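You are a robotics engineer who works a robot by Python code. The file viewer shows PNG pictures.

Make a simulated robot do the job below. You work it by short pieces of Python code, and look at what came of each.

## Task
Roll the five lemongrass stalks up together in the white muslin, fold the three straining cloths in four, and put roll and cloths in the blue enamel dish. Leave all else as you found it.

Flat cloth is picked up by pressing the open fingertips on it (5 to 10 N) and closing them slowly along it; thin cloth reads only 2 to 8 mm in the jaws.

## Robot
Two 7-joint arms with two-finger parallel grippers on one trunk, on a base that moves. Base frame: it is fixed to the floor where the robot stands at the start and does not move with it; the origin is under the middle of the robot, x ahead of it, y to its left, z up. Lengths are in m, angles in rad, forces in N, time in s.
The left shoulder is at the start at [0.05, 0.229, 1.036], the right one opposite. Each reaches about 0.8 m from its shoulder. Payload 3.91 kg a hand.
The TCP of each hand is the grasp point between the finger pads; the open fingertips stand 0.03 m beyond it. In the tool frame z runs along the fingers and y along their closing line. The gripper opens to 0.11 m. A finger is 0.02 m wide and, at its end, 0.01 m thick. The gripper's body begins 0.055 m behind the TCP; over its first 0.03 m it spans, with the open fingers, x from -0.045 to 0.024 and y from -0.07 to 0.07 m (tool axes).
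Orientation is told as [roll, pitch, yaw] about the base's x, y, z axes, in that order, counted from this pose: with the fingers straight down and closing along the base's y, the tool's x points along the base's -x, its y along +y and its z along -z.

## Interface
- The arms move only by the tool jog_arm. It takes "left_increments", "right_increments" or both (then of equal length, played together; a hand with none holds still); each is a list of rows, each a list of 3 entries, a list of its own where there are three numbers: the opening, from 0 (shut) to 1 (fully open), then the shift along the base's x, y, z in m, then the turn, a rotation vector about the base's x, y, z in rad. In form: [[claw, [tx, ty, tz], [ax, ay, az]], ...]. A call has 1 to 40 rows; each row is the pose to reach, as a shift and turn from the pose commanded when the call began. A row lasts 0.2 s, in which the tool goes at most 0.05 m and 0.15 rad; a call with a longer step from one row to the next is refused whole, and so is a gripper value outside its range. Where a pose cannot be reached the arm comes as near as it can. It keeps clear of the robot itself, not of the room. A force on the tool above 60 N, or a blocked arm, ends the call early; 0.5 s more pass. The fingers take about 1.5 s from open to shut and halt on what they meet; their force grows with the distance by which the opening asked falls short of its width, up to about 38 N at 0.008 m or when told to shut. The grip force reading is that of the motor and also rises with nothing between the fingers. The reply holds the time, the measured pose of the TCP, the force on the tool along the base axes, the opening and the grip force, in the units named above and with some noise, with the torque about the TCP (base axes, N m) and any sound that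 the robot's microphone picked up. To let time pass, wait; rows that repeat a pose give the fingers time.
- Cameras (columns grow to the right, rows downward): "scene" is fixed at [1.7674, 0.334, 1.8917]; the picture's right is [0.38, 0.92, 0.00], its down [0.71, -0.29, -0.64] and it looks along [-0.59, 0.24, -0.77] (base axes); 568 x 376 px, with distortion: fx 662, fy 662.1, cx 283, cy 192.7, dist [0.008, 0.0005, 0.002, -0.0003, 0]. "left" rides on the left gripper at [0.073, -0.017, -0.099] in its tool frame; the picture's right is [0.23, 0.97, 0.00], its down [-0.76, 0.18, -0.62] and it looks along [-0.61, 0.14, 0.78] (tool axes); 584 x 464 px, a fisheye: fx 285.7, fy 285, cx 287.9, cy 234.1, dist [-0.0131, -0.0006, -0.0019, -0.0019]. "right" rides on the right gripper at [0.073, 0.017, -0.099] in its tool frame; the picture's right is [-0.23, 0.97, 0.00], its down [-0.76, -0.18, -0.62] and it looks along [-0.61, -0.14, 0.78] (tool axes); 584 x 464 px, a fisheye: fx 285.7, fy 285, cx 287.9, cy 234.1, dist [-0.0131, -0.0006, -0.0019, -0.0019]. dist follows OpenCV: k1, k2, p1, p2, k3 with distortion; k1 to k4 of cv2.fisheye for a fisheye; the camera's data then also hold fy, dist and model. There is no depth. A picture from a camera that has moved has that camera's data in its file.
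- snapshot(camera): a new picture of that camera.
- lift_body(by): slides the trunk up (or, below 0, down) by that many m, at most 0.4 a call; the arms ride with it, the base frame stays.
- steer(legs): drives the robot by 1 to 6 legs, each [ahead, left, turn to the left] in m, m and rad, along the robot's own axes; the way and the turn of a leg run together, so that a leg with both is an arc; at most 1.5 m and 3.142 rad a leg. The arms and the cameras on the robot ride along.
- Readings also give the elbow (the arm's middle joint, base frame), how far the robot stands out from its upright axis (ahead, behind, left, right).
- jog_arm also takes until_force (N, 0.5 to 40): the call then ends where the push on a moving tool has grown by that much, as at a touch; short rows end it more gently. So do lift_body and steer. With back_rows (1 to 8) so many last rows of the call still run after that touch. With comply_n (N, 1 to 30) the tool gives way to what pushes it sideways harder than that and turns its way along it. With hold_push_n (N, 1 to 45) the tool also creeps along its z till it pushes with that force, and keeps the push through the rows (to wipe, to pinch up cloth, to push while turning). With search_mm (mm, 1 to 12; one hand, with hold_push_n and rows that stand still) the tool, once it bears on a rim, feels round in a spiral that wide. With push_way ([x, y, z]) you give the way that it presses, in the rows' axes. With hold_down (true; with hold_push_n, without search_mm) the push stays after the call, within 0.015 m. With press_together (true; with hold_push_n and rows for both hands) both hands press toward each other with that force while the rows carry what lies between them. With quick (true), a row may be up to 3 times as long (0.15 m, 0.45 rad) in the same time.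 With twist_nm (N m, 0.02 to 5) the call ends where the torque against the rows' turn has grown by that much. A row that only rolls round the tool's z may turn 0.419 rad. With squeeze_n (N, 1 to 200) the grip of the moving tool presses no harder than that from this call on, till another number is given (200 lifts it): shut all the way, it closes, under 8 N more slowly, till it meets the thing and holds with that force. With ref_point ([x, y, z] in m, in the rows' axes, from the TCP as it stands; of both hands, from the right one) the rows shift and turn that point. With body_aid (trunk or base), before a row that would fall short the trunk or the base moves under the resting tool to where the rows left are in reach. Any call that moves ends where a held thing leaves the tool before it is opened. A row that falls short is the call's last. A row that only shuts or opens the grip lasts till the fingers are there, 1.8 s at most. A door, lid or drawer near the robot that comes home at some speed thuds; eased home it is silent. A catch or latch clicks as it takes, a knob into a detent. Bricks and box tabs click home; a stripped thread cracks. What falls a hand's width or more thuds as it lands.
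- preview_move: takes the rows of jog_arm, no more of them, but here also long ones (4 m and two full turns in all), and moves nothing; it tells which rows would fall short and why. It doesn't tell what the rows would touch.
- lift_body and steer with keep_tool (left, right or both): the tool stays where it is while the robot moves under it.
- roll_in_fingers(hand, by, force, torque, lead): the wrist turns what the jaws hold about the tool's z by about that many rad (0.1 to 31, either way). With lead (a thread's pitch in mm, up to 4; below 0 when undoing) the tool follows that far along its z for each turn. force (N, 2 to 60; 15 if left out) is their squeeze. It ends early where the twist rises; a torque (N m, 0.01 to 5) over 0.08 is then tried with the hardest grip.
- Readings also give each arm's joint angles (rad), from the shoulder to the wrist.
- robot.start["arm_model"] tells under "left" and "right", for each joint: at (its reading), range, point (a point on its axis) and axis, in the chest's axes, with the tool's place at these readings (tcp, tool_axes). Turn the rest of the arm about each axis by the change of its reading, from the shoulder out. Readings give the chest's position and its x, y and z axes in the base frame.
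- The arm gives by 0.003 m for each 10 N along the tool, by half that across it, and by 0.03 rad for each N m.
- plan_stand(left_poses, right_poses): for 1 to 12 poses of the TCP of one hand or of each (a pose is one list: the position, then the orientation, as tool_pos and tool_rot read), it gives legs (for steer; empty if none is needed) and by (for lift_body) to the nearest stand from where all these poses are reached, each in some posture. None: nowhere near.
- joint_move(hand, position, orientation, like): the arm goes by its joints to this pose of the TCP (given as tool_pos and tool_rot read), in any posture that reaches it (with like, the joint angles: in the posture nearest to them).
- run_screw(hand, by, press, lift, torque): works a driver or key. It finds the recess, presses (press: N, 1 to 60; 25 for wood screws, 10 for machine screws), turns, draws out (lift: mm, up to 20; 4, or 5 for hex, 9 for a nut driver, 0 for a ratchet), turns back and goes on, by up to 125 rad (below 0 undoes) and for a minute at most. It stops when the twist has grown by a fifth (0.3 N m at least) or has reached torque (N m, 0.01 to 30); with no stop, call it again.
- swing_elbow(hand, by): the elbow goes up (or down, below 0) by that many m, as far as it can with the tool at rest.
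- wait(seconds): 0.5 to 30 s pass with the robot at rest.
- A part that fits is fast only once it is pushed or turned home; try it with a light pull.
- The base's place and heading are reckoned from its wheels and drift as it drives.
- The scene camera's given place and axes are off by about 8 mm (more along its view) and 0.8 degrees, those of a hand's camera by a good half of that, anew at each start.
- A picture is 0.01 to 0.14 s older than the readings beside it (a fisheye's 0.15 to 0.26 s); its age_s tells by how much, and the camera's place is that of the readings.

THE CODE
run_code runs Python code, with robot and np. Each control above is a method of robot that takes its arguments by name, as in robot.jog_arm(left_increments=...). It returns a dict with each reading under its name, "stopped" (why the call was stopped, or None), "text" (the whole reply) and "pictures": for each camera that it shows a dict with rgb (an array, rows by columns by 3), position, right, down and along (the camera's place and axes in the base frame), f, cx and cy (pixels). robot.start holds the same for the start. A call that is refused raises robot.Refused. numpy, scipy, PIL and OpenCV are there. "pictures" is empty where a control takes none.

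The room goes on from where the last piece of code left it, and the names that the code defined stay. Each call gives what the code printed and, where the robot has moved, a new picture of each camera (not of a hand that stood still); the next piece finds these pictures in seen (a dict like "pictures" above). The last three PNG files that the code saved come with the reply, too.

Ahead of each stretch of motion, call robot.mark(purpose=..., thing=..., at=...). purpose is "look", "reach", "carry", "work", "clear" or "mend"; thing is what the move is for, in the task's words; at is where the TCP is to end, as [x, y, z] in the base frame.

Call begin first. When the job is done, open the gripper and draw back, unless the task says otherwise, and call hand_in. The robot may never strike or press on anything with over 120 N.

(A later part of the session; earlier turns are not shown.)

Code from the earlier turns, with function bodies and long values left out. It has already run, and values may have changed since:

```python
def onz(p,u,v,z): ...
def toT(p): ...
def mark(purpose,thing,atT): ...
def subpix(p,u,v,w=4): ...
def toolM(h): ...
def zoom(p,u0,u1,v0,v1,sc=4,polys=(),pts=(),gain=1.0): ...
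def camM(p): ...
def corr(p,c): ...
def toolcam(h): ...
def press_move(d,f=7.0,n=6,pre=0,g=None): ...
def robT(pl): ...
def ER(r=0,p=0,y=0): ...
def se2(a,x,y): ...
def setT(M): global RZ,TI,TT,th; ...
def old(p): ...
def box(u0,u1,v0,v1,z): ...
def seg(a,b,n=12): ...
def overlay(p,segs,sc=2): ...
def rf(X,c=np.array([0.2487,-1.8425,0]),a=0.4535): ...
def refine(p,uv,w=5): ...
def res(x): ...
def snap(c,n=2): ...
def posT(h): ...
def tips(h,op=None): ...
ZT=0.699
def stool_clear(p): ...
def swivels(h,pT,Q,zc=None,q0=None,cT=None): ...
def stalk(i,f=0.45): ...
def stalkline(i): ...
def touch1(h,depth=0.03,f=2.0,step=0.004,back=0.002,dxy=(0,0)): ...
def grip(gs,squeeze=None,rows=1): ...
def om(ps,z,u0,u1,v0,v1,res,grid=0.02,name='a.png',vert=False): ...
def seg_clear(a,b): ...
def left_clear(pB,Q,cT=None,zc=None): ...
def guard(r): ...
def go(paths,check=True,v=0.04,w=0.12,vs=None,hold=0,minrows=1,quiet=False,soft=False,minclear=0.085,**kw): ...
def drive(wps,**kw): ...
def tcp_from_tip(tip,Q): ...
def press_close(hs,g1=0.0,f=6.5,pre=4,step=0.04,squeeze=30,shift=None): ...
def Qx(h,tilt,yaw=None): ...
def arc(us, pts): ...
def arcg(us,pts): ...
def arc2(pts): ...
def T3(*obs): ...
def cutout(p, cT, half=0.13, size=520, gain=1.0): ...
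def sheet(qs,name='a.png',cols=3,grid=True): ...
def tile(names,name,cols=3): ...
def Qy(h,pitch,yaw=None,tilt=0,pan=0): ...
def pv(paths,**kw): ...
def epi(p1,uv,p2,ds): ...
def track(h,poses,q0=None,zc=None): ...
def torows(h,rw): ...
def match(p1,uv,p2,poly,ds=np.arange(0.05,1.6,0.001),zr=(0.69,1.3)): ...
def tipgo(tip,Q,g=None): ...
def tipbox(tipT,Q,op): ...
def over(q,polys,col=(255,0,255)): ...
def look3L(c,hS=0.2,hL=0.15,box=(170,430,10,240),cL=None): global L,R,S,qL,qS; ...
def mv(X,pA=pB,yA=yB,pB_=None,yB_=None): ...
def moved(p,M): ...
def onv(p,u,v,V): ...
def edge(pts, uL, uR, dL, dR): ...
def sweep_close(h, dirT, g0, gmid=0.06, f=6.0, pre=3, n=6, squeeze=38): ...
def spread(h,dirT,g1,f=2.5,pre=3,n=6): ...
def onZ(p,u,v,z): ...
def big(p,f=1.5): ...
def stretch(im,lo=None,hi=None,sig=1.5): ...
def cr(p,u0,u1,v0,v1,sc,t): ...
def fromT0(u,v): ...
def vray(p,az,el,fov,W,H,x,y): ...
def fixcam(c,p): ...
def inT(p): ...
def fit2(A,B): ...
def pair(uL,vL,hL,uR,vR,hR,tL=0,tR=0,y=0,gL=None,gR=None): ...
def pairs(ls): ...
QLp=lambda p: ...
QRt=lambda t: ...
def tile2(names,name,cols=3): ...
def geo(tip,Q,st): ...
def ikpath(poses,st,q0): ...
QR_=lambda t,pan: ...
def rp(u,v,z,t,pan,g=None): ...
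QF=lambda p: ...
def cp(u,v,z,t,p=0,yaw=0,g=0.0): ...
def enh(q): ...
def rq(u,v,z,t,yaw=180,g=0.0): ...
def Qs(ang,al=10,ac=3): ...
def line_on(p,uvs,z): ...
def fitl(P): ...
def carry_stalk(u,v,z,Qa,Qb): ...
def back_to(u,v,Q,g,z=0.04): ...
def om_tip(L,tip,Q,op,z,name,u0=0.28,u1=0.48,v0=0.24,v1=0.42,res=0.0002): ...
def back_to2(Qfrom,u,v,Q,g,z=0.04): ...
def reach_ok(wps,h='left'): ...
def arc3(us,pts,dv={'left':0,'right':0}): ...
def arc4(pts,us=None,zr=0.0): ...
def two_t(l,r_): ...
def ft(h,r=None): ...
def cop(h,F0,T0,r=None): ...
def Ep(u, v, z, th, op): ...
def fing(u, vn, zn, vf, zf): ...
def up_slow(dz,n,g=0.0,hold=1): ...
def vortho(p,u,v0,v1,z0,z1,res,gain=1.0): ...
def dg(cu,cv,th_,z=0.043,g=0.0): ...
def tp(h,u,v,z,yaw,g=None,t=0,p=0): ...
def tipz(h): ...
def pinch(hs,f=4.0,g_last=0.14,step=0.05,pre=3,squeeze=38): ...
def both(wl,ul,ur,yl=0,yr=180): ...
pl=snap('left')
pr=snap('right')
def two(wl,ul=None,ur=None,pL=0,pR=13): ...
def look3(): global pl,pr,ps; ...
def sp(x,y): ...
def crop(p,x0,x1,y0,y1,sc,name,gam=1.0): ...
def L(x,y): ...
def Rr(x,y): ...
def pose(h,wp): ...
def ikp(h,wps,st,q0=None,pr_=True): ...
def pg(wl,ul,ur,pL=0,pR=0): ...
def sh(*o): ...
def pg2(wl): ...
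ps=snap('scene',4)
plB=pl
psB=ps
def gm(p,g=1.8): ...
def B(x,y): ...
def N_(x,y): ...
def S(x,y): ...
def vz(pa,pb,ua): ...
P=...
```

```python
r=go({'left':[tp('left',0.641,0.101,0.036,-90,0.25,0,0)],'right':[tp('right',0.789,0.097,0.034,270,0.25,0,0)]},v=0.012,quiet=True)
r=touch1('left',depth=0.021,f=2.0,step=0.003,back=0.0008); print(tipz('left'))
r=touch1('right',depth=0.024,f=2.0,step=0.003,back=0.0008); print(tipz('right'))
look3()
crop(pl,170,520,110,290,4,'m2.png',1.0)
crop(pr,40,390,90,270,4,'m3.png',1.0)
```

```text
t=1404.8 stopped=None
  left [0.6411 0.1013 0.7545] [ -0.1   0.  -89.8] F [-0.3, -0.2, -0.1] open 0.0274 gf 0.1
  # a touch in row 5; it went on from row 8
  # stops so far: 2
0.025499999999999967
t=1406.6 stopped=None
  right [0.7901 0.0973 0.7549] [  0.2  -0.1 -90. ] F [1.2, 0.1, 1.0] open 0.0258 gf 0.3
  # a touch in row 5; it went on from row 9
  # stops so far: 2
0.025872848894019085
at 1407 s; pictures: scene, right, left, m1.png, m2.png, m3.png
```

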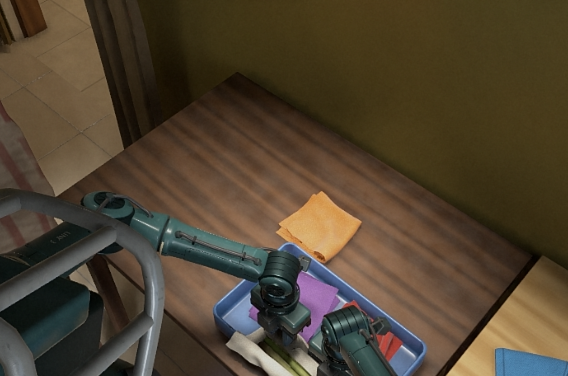

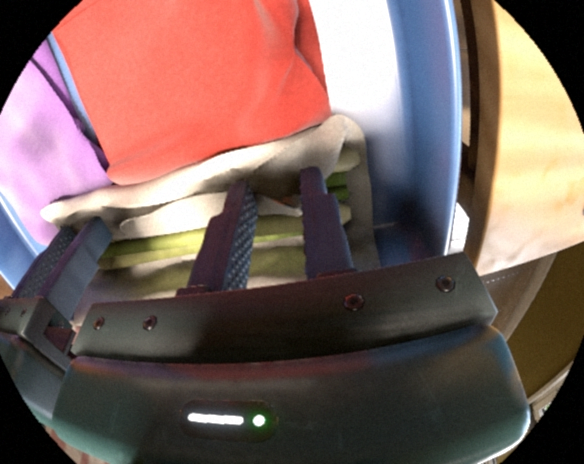

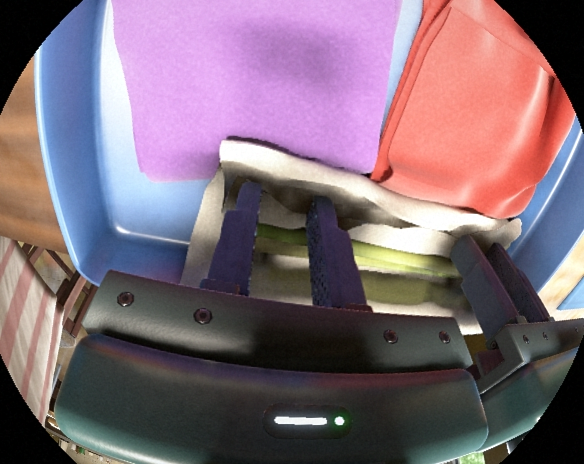

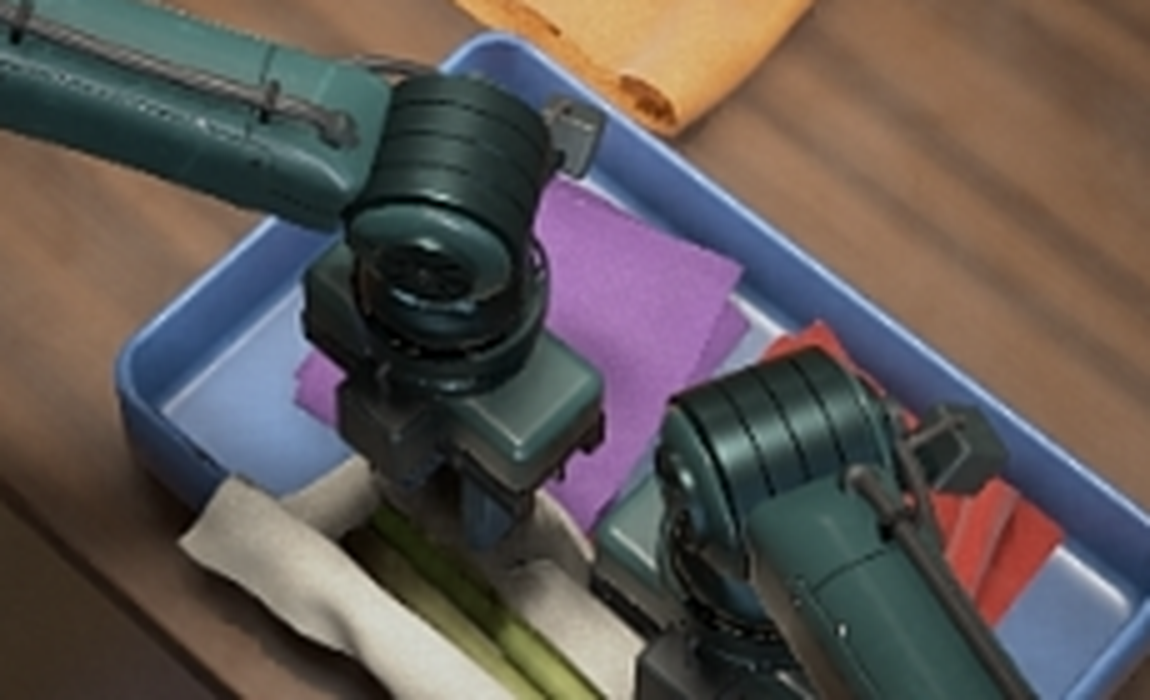

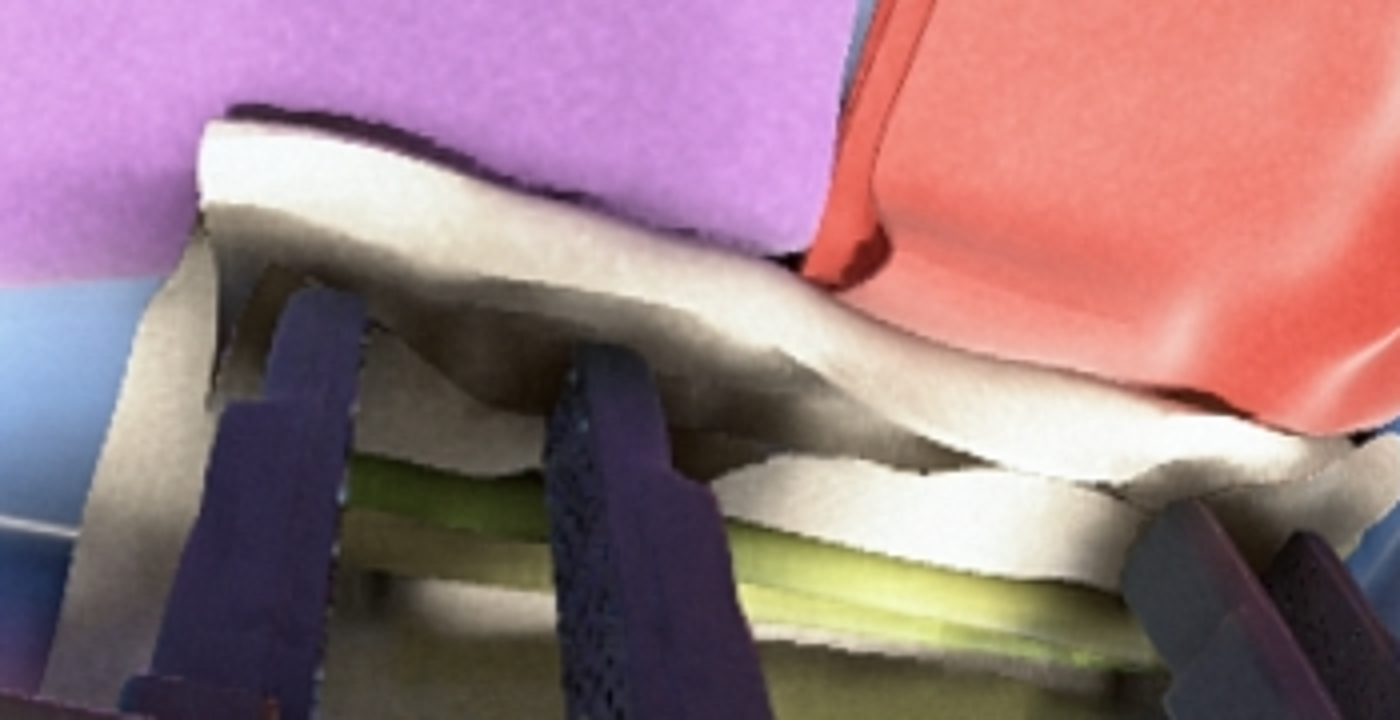

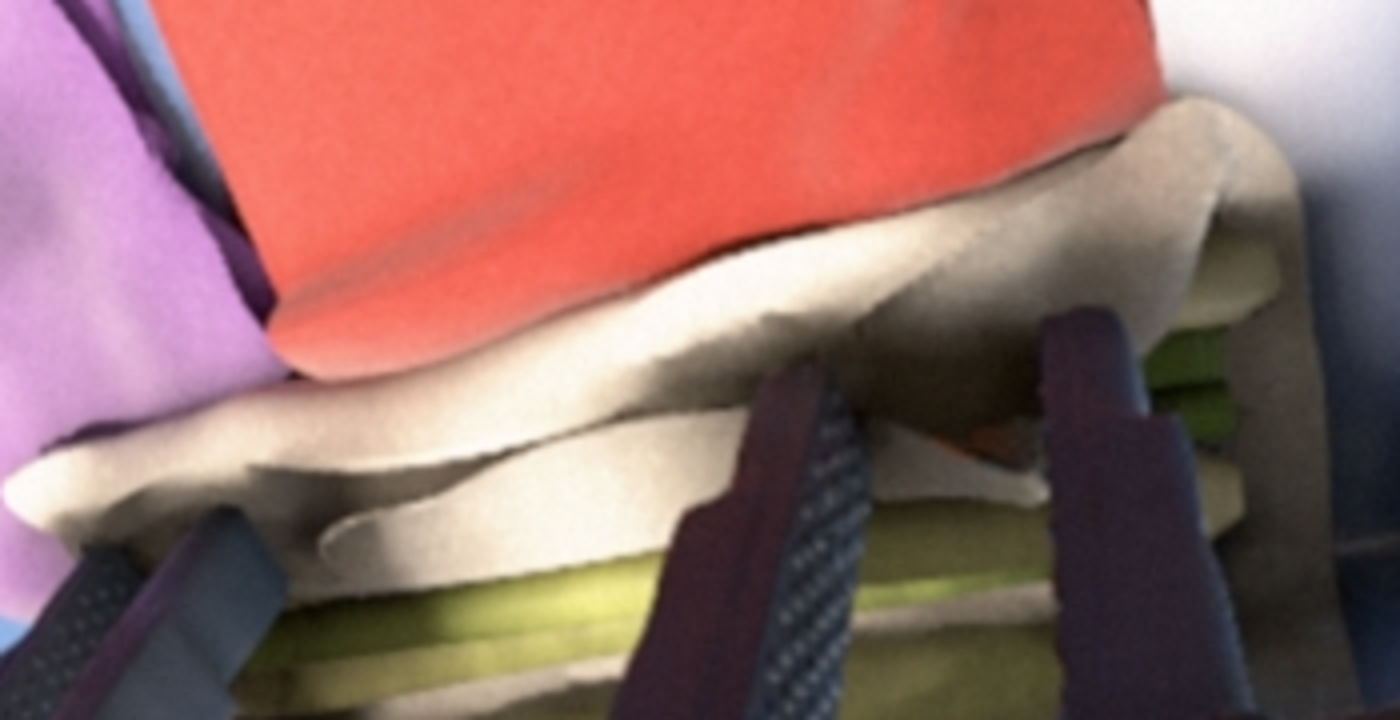

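```python
r=pinch(['left','right'],f=2.5,g_last=0.14,step=0.04,pre=1)
print(tipz('left'),tipz('right'))
look3()
crop(pl,170,520,110,290,4,'m2.png',1.0)
crop(pr,40,390,90,270,4,'m3.png',1.0)
om([gm(pl,1.0),gm(pr,1.0)],0.012+ZT,0.57,0.85,0.03,0.14,0.00022,0.02,'m1.png',vert=True)
```

```text
t=1409.4 stopped=None
  left [0.6414 0.1016 0.754 ] [  0.2  -0.2 -89.6] F [0.2, -0.4, 2.2] open 0.0 gf 29.8
  right [0.789  0.0972 0.7549] [  0.1   0.1 -90. ] F [0.3, -0.4, 1.2] open 0.0025 gf 37.4
  # stops so far: 2
0.025000000000000022 0.025872848894019085
at 1410 s; pictures: scene, right, left, m2.png, m3.png, m1.png
```

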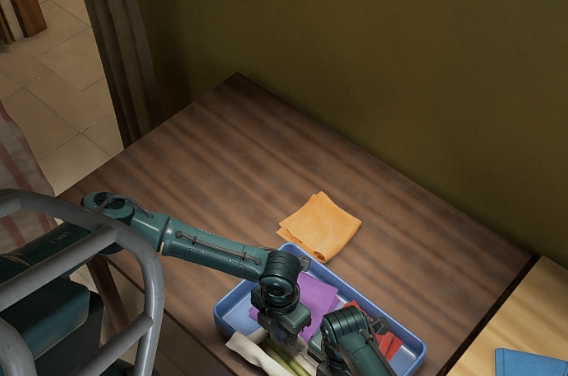

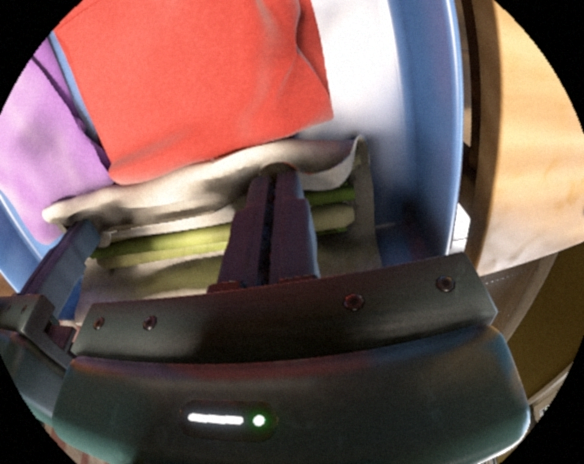

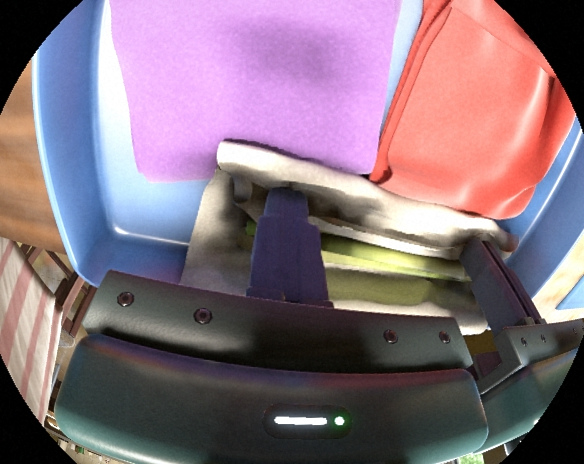

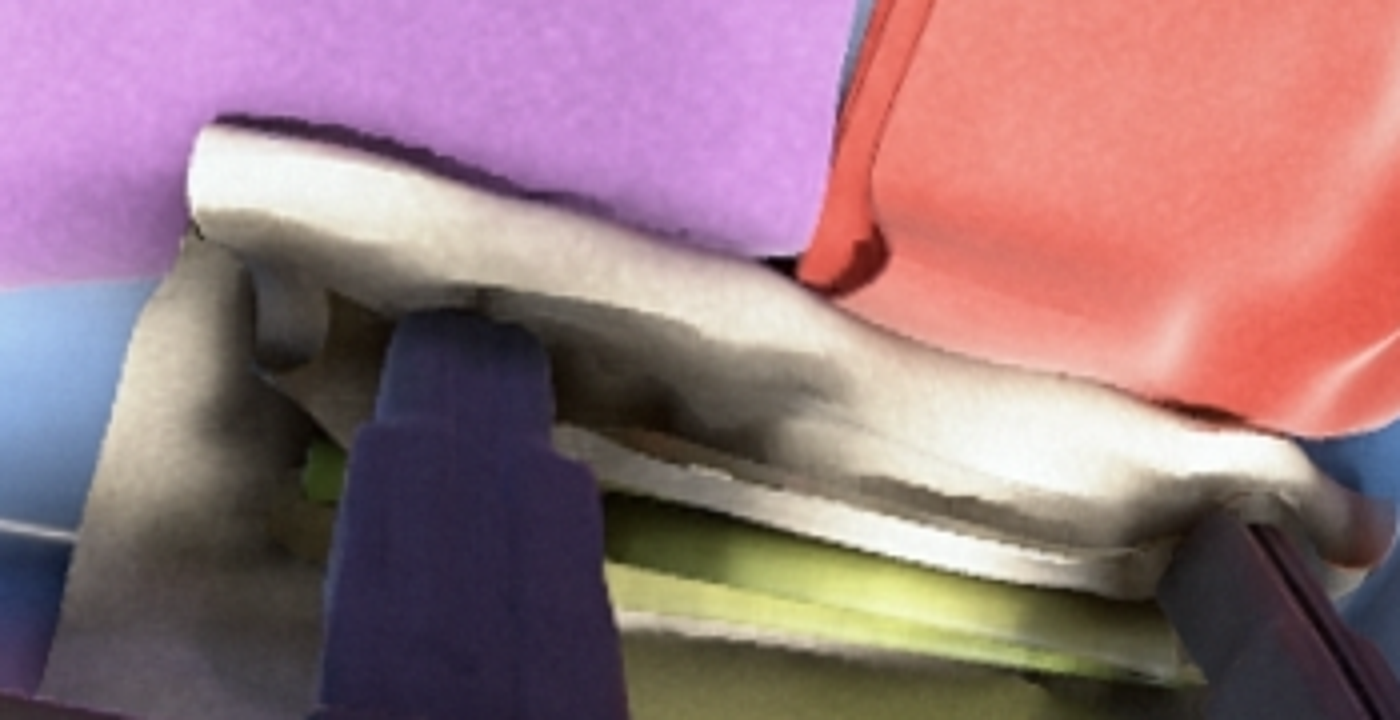

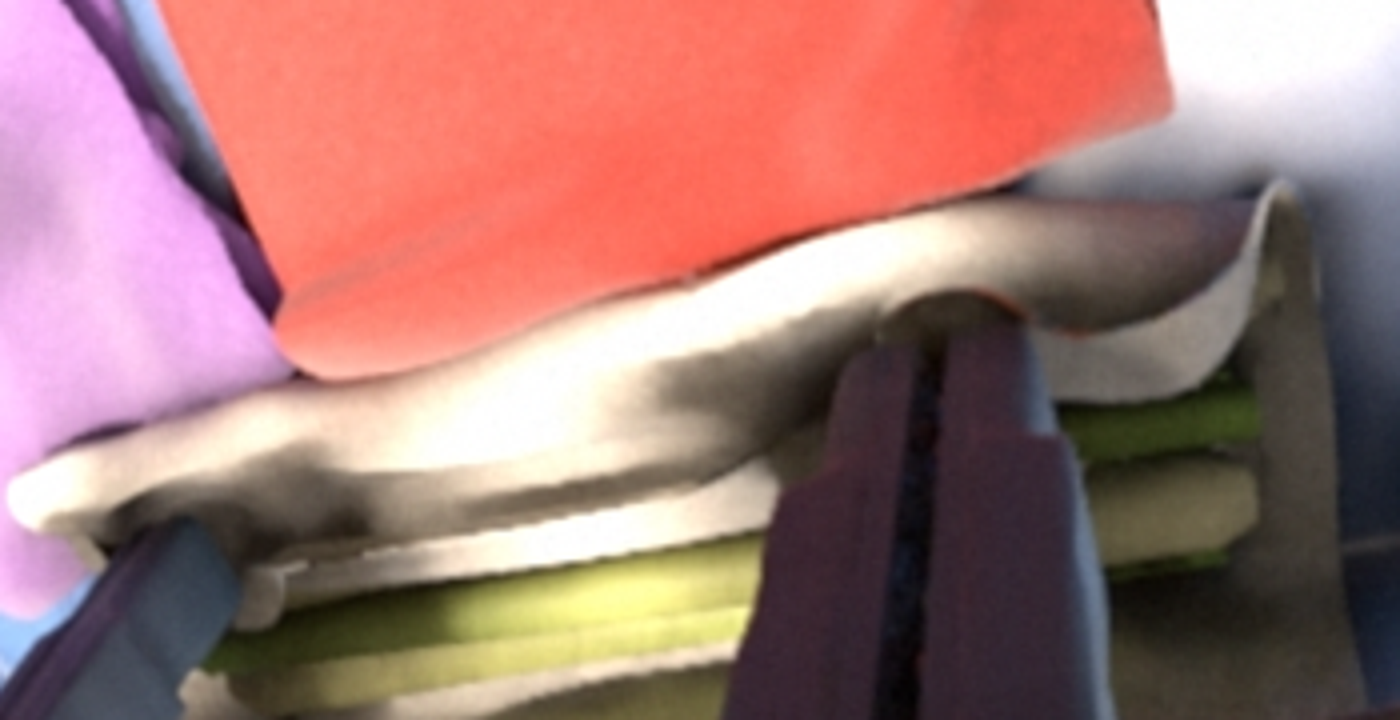

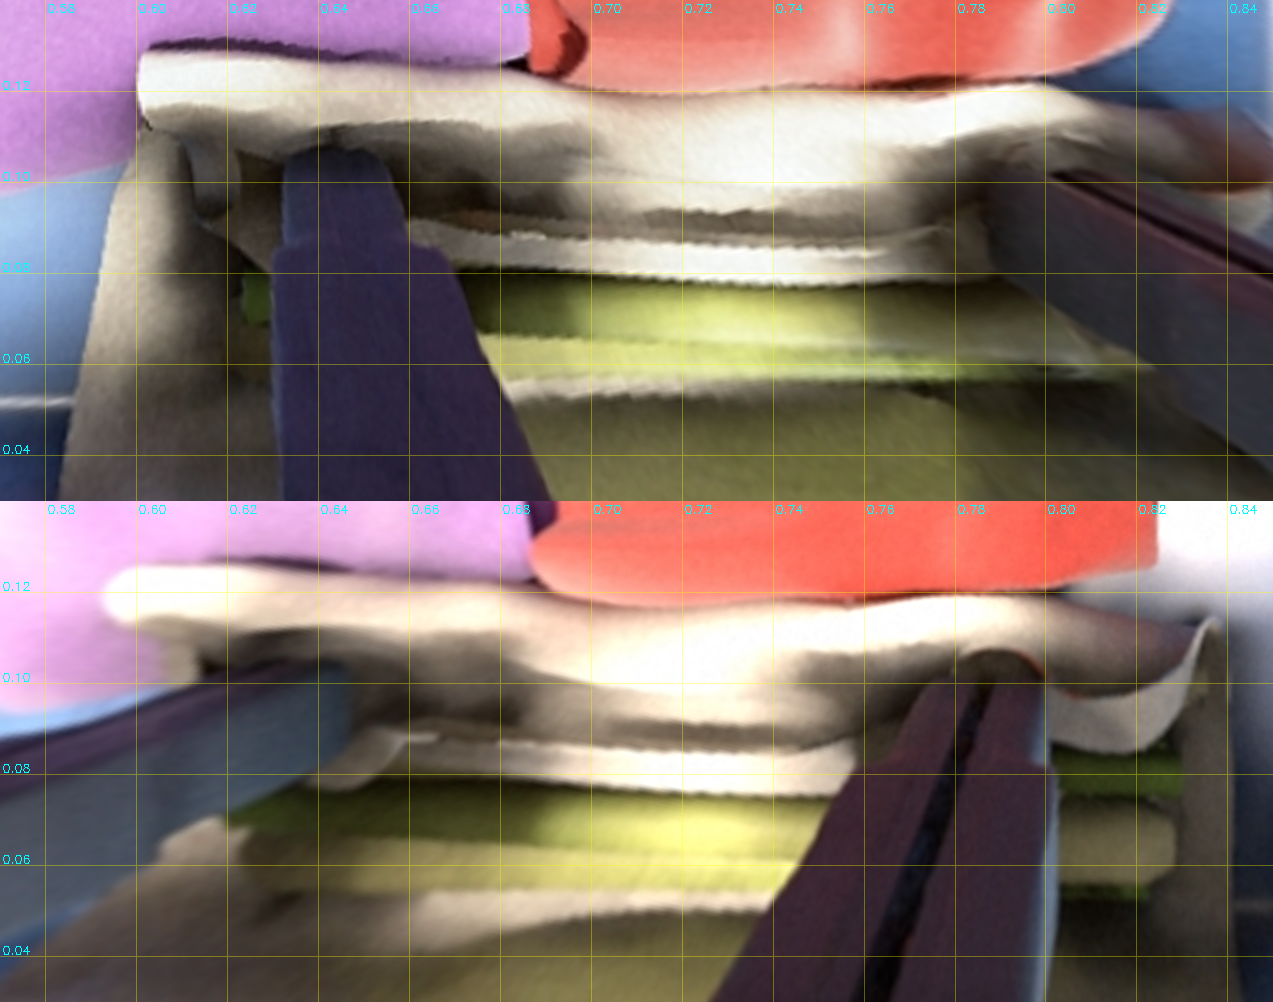

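```python
mark('mend','lemongrass stalks',[0.70,0.02,ZT+0.07])
P={'left':[tp('left',0.641,0.1015,0.045,-90,0.05,0,0),tp('left',0.645,0.085,0.088,-70,0.25,0,-4),tp('left',0.68,0.035,0.088,-20,0.5,0,-10),tp('left',0.703,0.022,0.078,0,0.55,0,-12),tp('left',0.703,0.021,0.040,0,0.55,0,-12)],
   'right':[tp('right',0.789,0.098,0.034,270,0.0,0,3),tp('right',0.790,0.100,0.040,270,0.0,0,9),tp('right',0.790,0.102,0.043,270,0.0,0,15),tp('right',0.790,0.102,0.043,270,0.0,0,15),tp('right',0.790,0.102,0.043,270,0.0,0,15)]}
pv(P)
```

```text
16 rows; clear 0.1767583557996807 | every row is in reach
at 1410 s; pictures: scene
```

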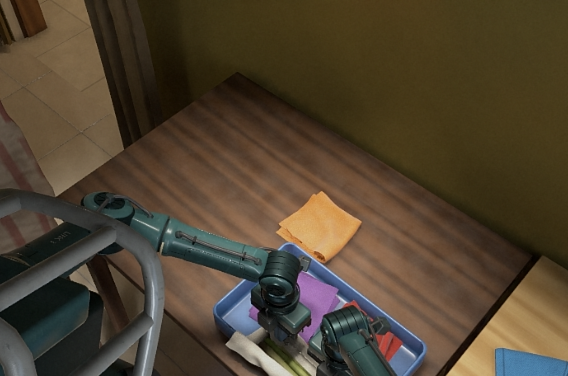

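```python
P['left'][3]=tp('left',0.703,0.027,0.078,0,0.55,0,-12); P['left'][4]=tp('left',0.703,0.025,0.040,0,0.55,0,-12)
r=go(P,vs=[0.02,0.035,0.035,0.03,0.015],w=0.13,squeeze_n=200)
look3()
crop(pr,40,390,110,290,4,'m3.png',1.0)
```

```text
t=1413.3 stopped=None
  left [0.6969 0.0248 0.7668] [ -0.4 -11.9   0.1] F [-0.2, -0.4, -0.8] open 0.0616 gf 0.1
  right [0.7984 0.1016 0.7698] [-14.8  -0.1 -90. ] F [0.7, 0.2, 0.4] open 0.0025 gf 38.2
  # stops so far: 2
  elbows [ 0.3916 -0.1127  0.978 ] [ 1.0927 -0.0591  1.0372]
at 1413 s; pictures: scene, right, left, m1.png, m2.png, m3.png
```

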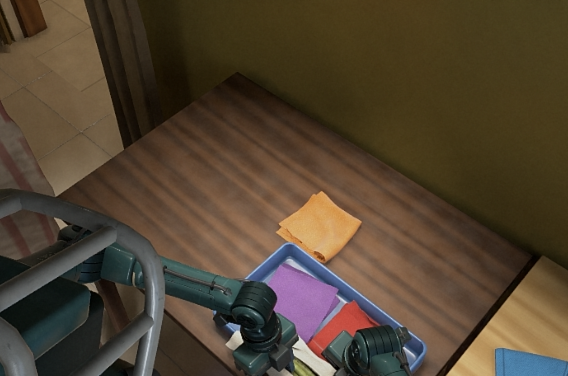

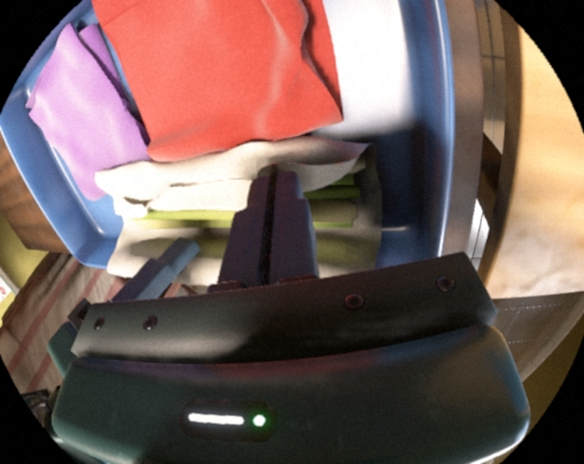

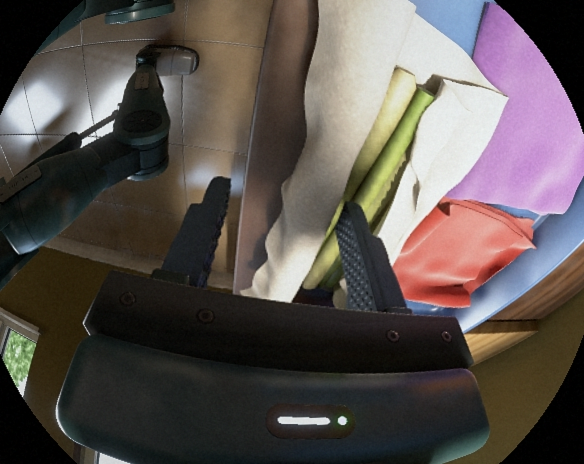

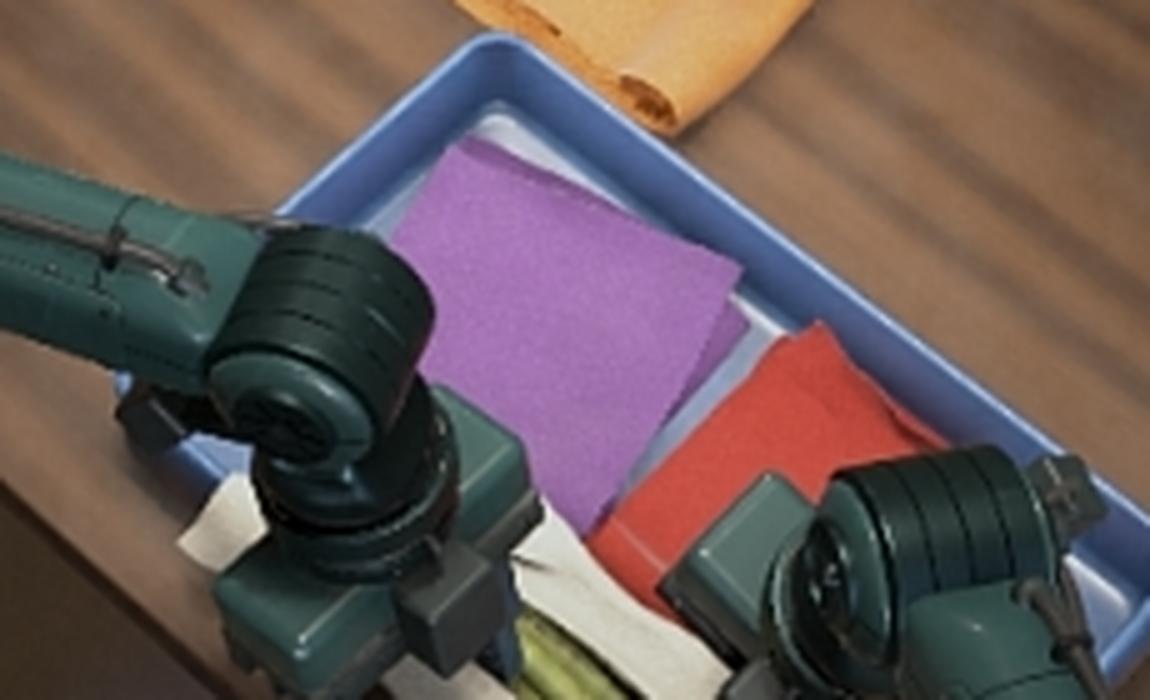

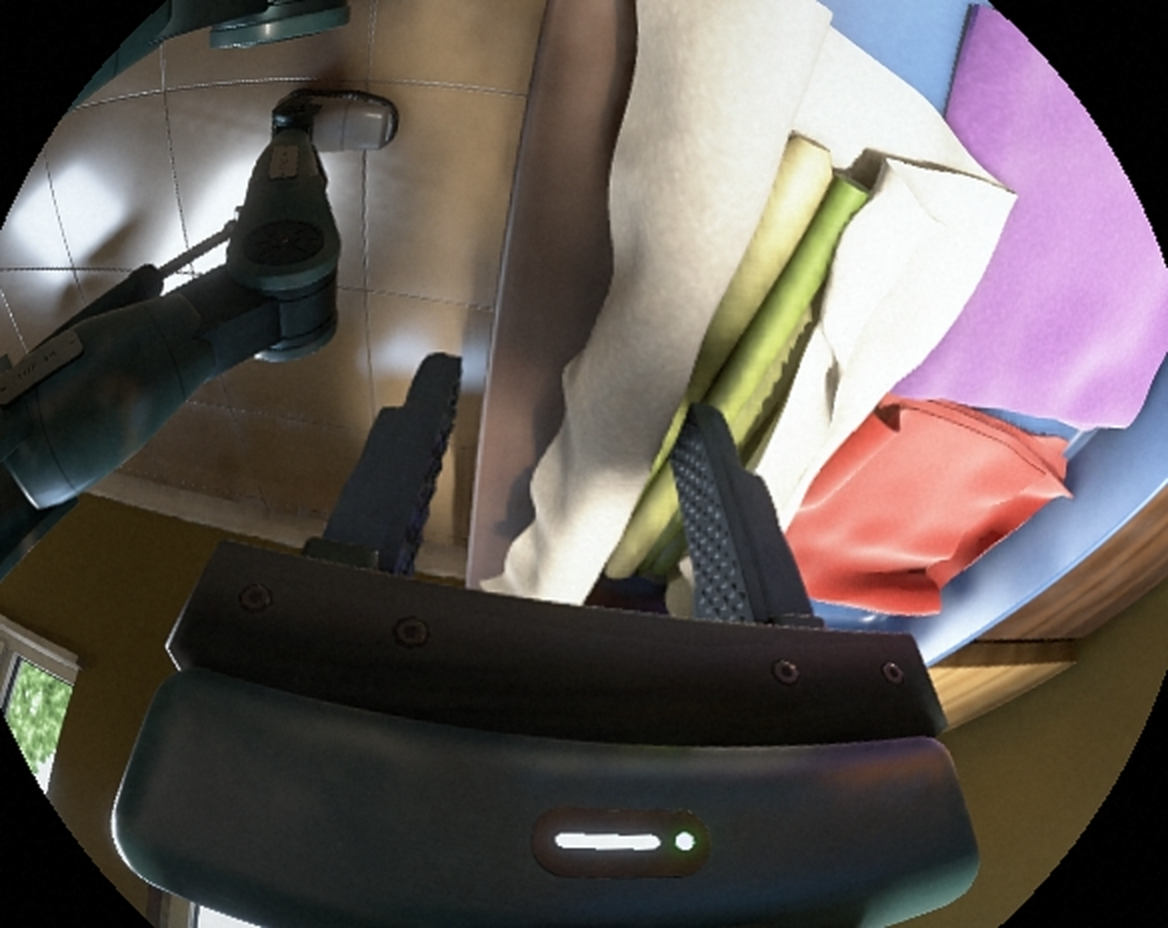

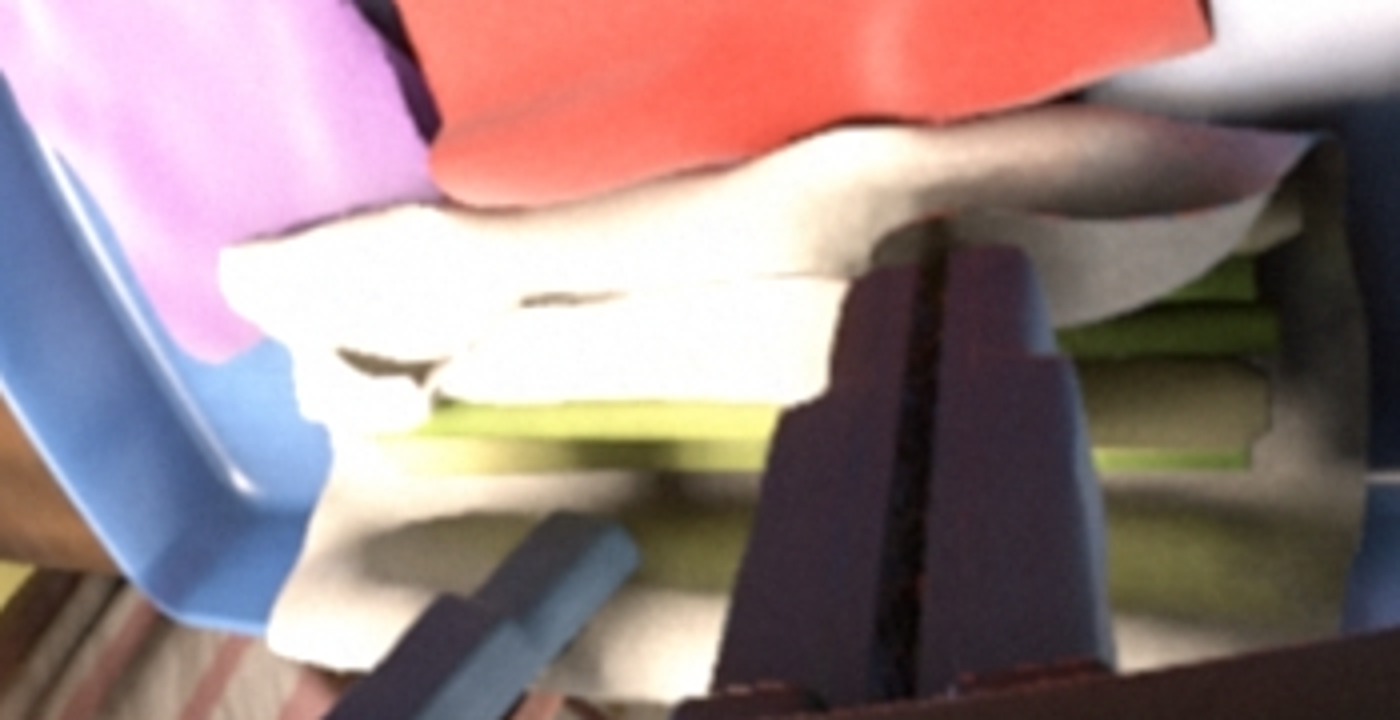

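```python
r=go({'left':[tp('left',0.703,0.0195,0.028,0,0.55,0,-12),tp('left',0.703,0.0205,0.019,0,0.55,0,-12),tp('left',0.703,0.023,0.0125,0,0.55,0,-12),tp('left',0.703,0.036,0.0125,0,0.55,0,-12)]},v=0.004,soft=True,until_force=3.5)
look3()
crop(pr,40,390,110,290,4,'m3.png',1.0)
```

```text
t=1415.3 stopped=stopped in row 7 (left hand): the force on the tool changed by as much as was asked; the commanded pose now lies on the row's line, as far along as the tool got
  left [0.697  0.0203 0.7502] [  0.2 -11.8  -0.1] F [-0.1, -0.8, 0.4] open 0.0613 gf 0.1
  # stops so far: 2
  # stopped in row 7 (left hand): the force on the tool changed by as much as was asked; the commanded pose now lies on the row's line, as far along as the tool got
  elbows [ 0.3925 -0.1183  0.9719] [ 1.0927 -0.0591  1.0372]
at 1415 s; pictures: scene, left, m1.png, m2.png, m3.png
```

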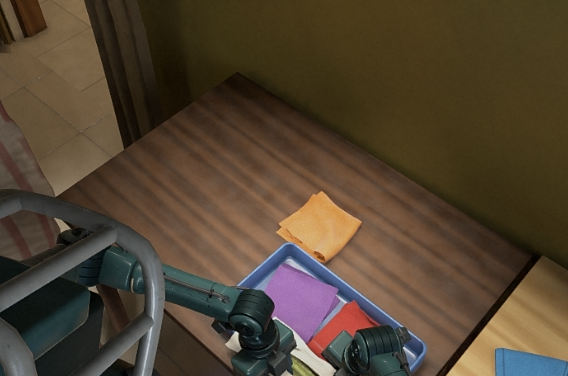

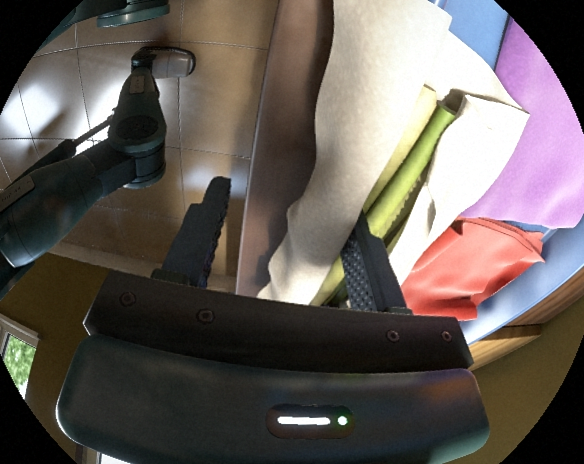

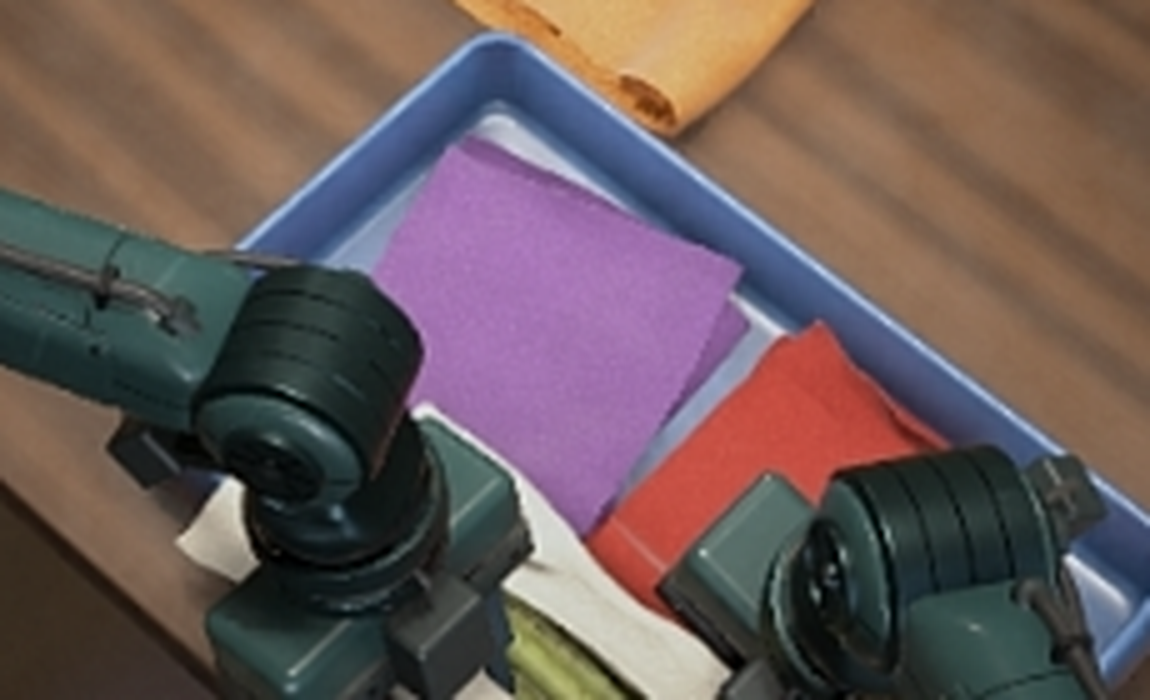

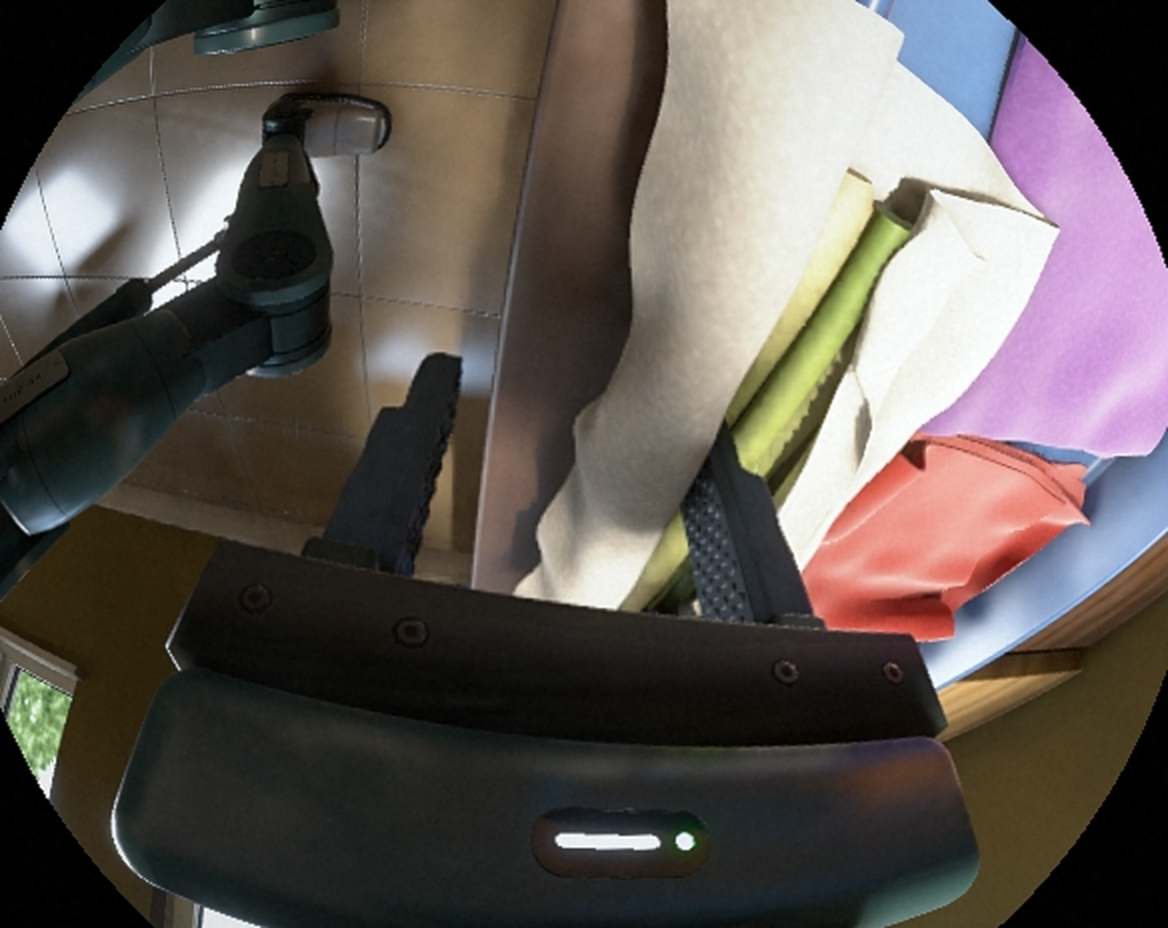

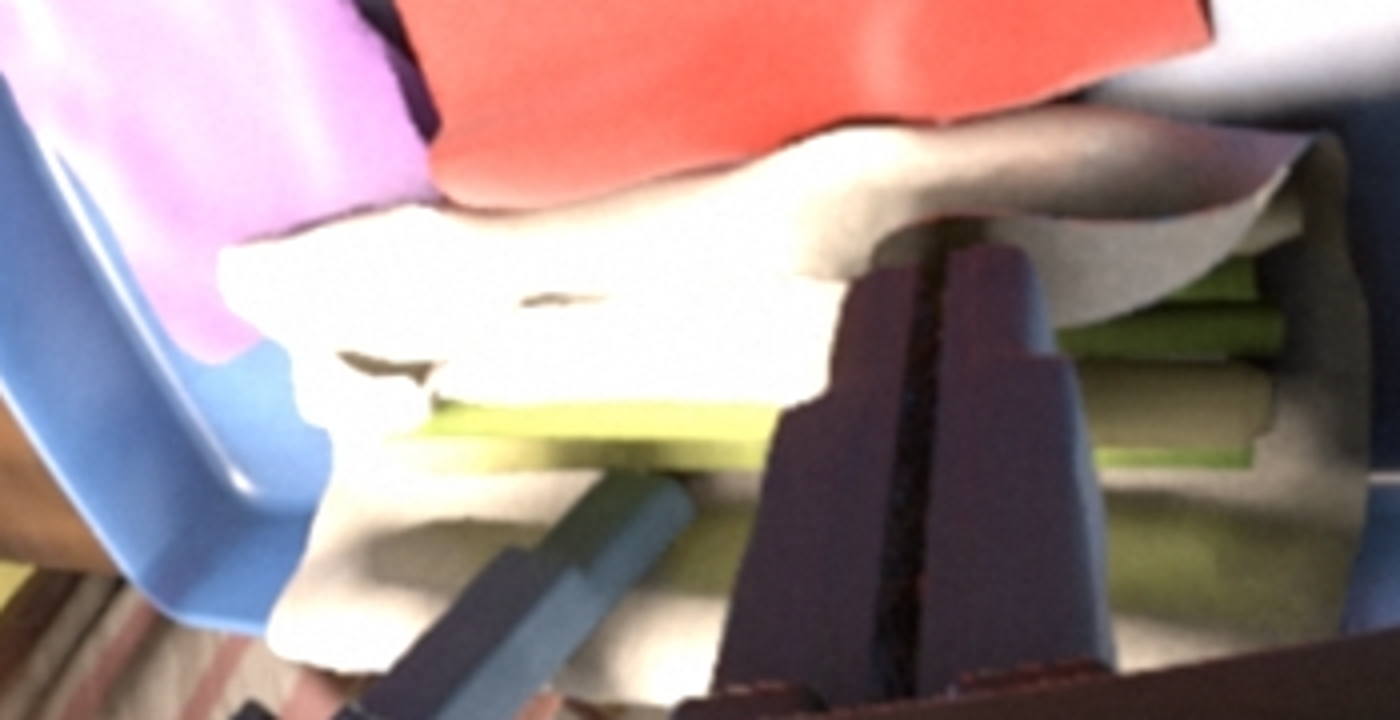

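```python
import inspect
look3()
```

```text
at 1415 s; pictures: m1.png, m2.png, m3.png
```

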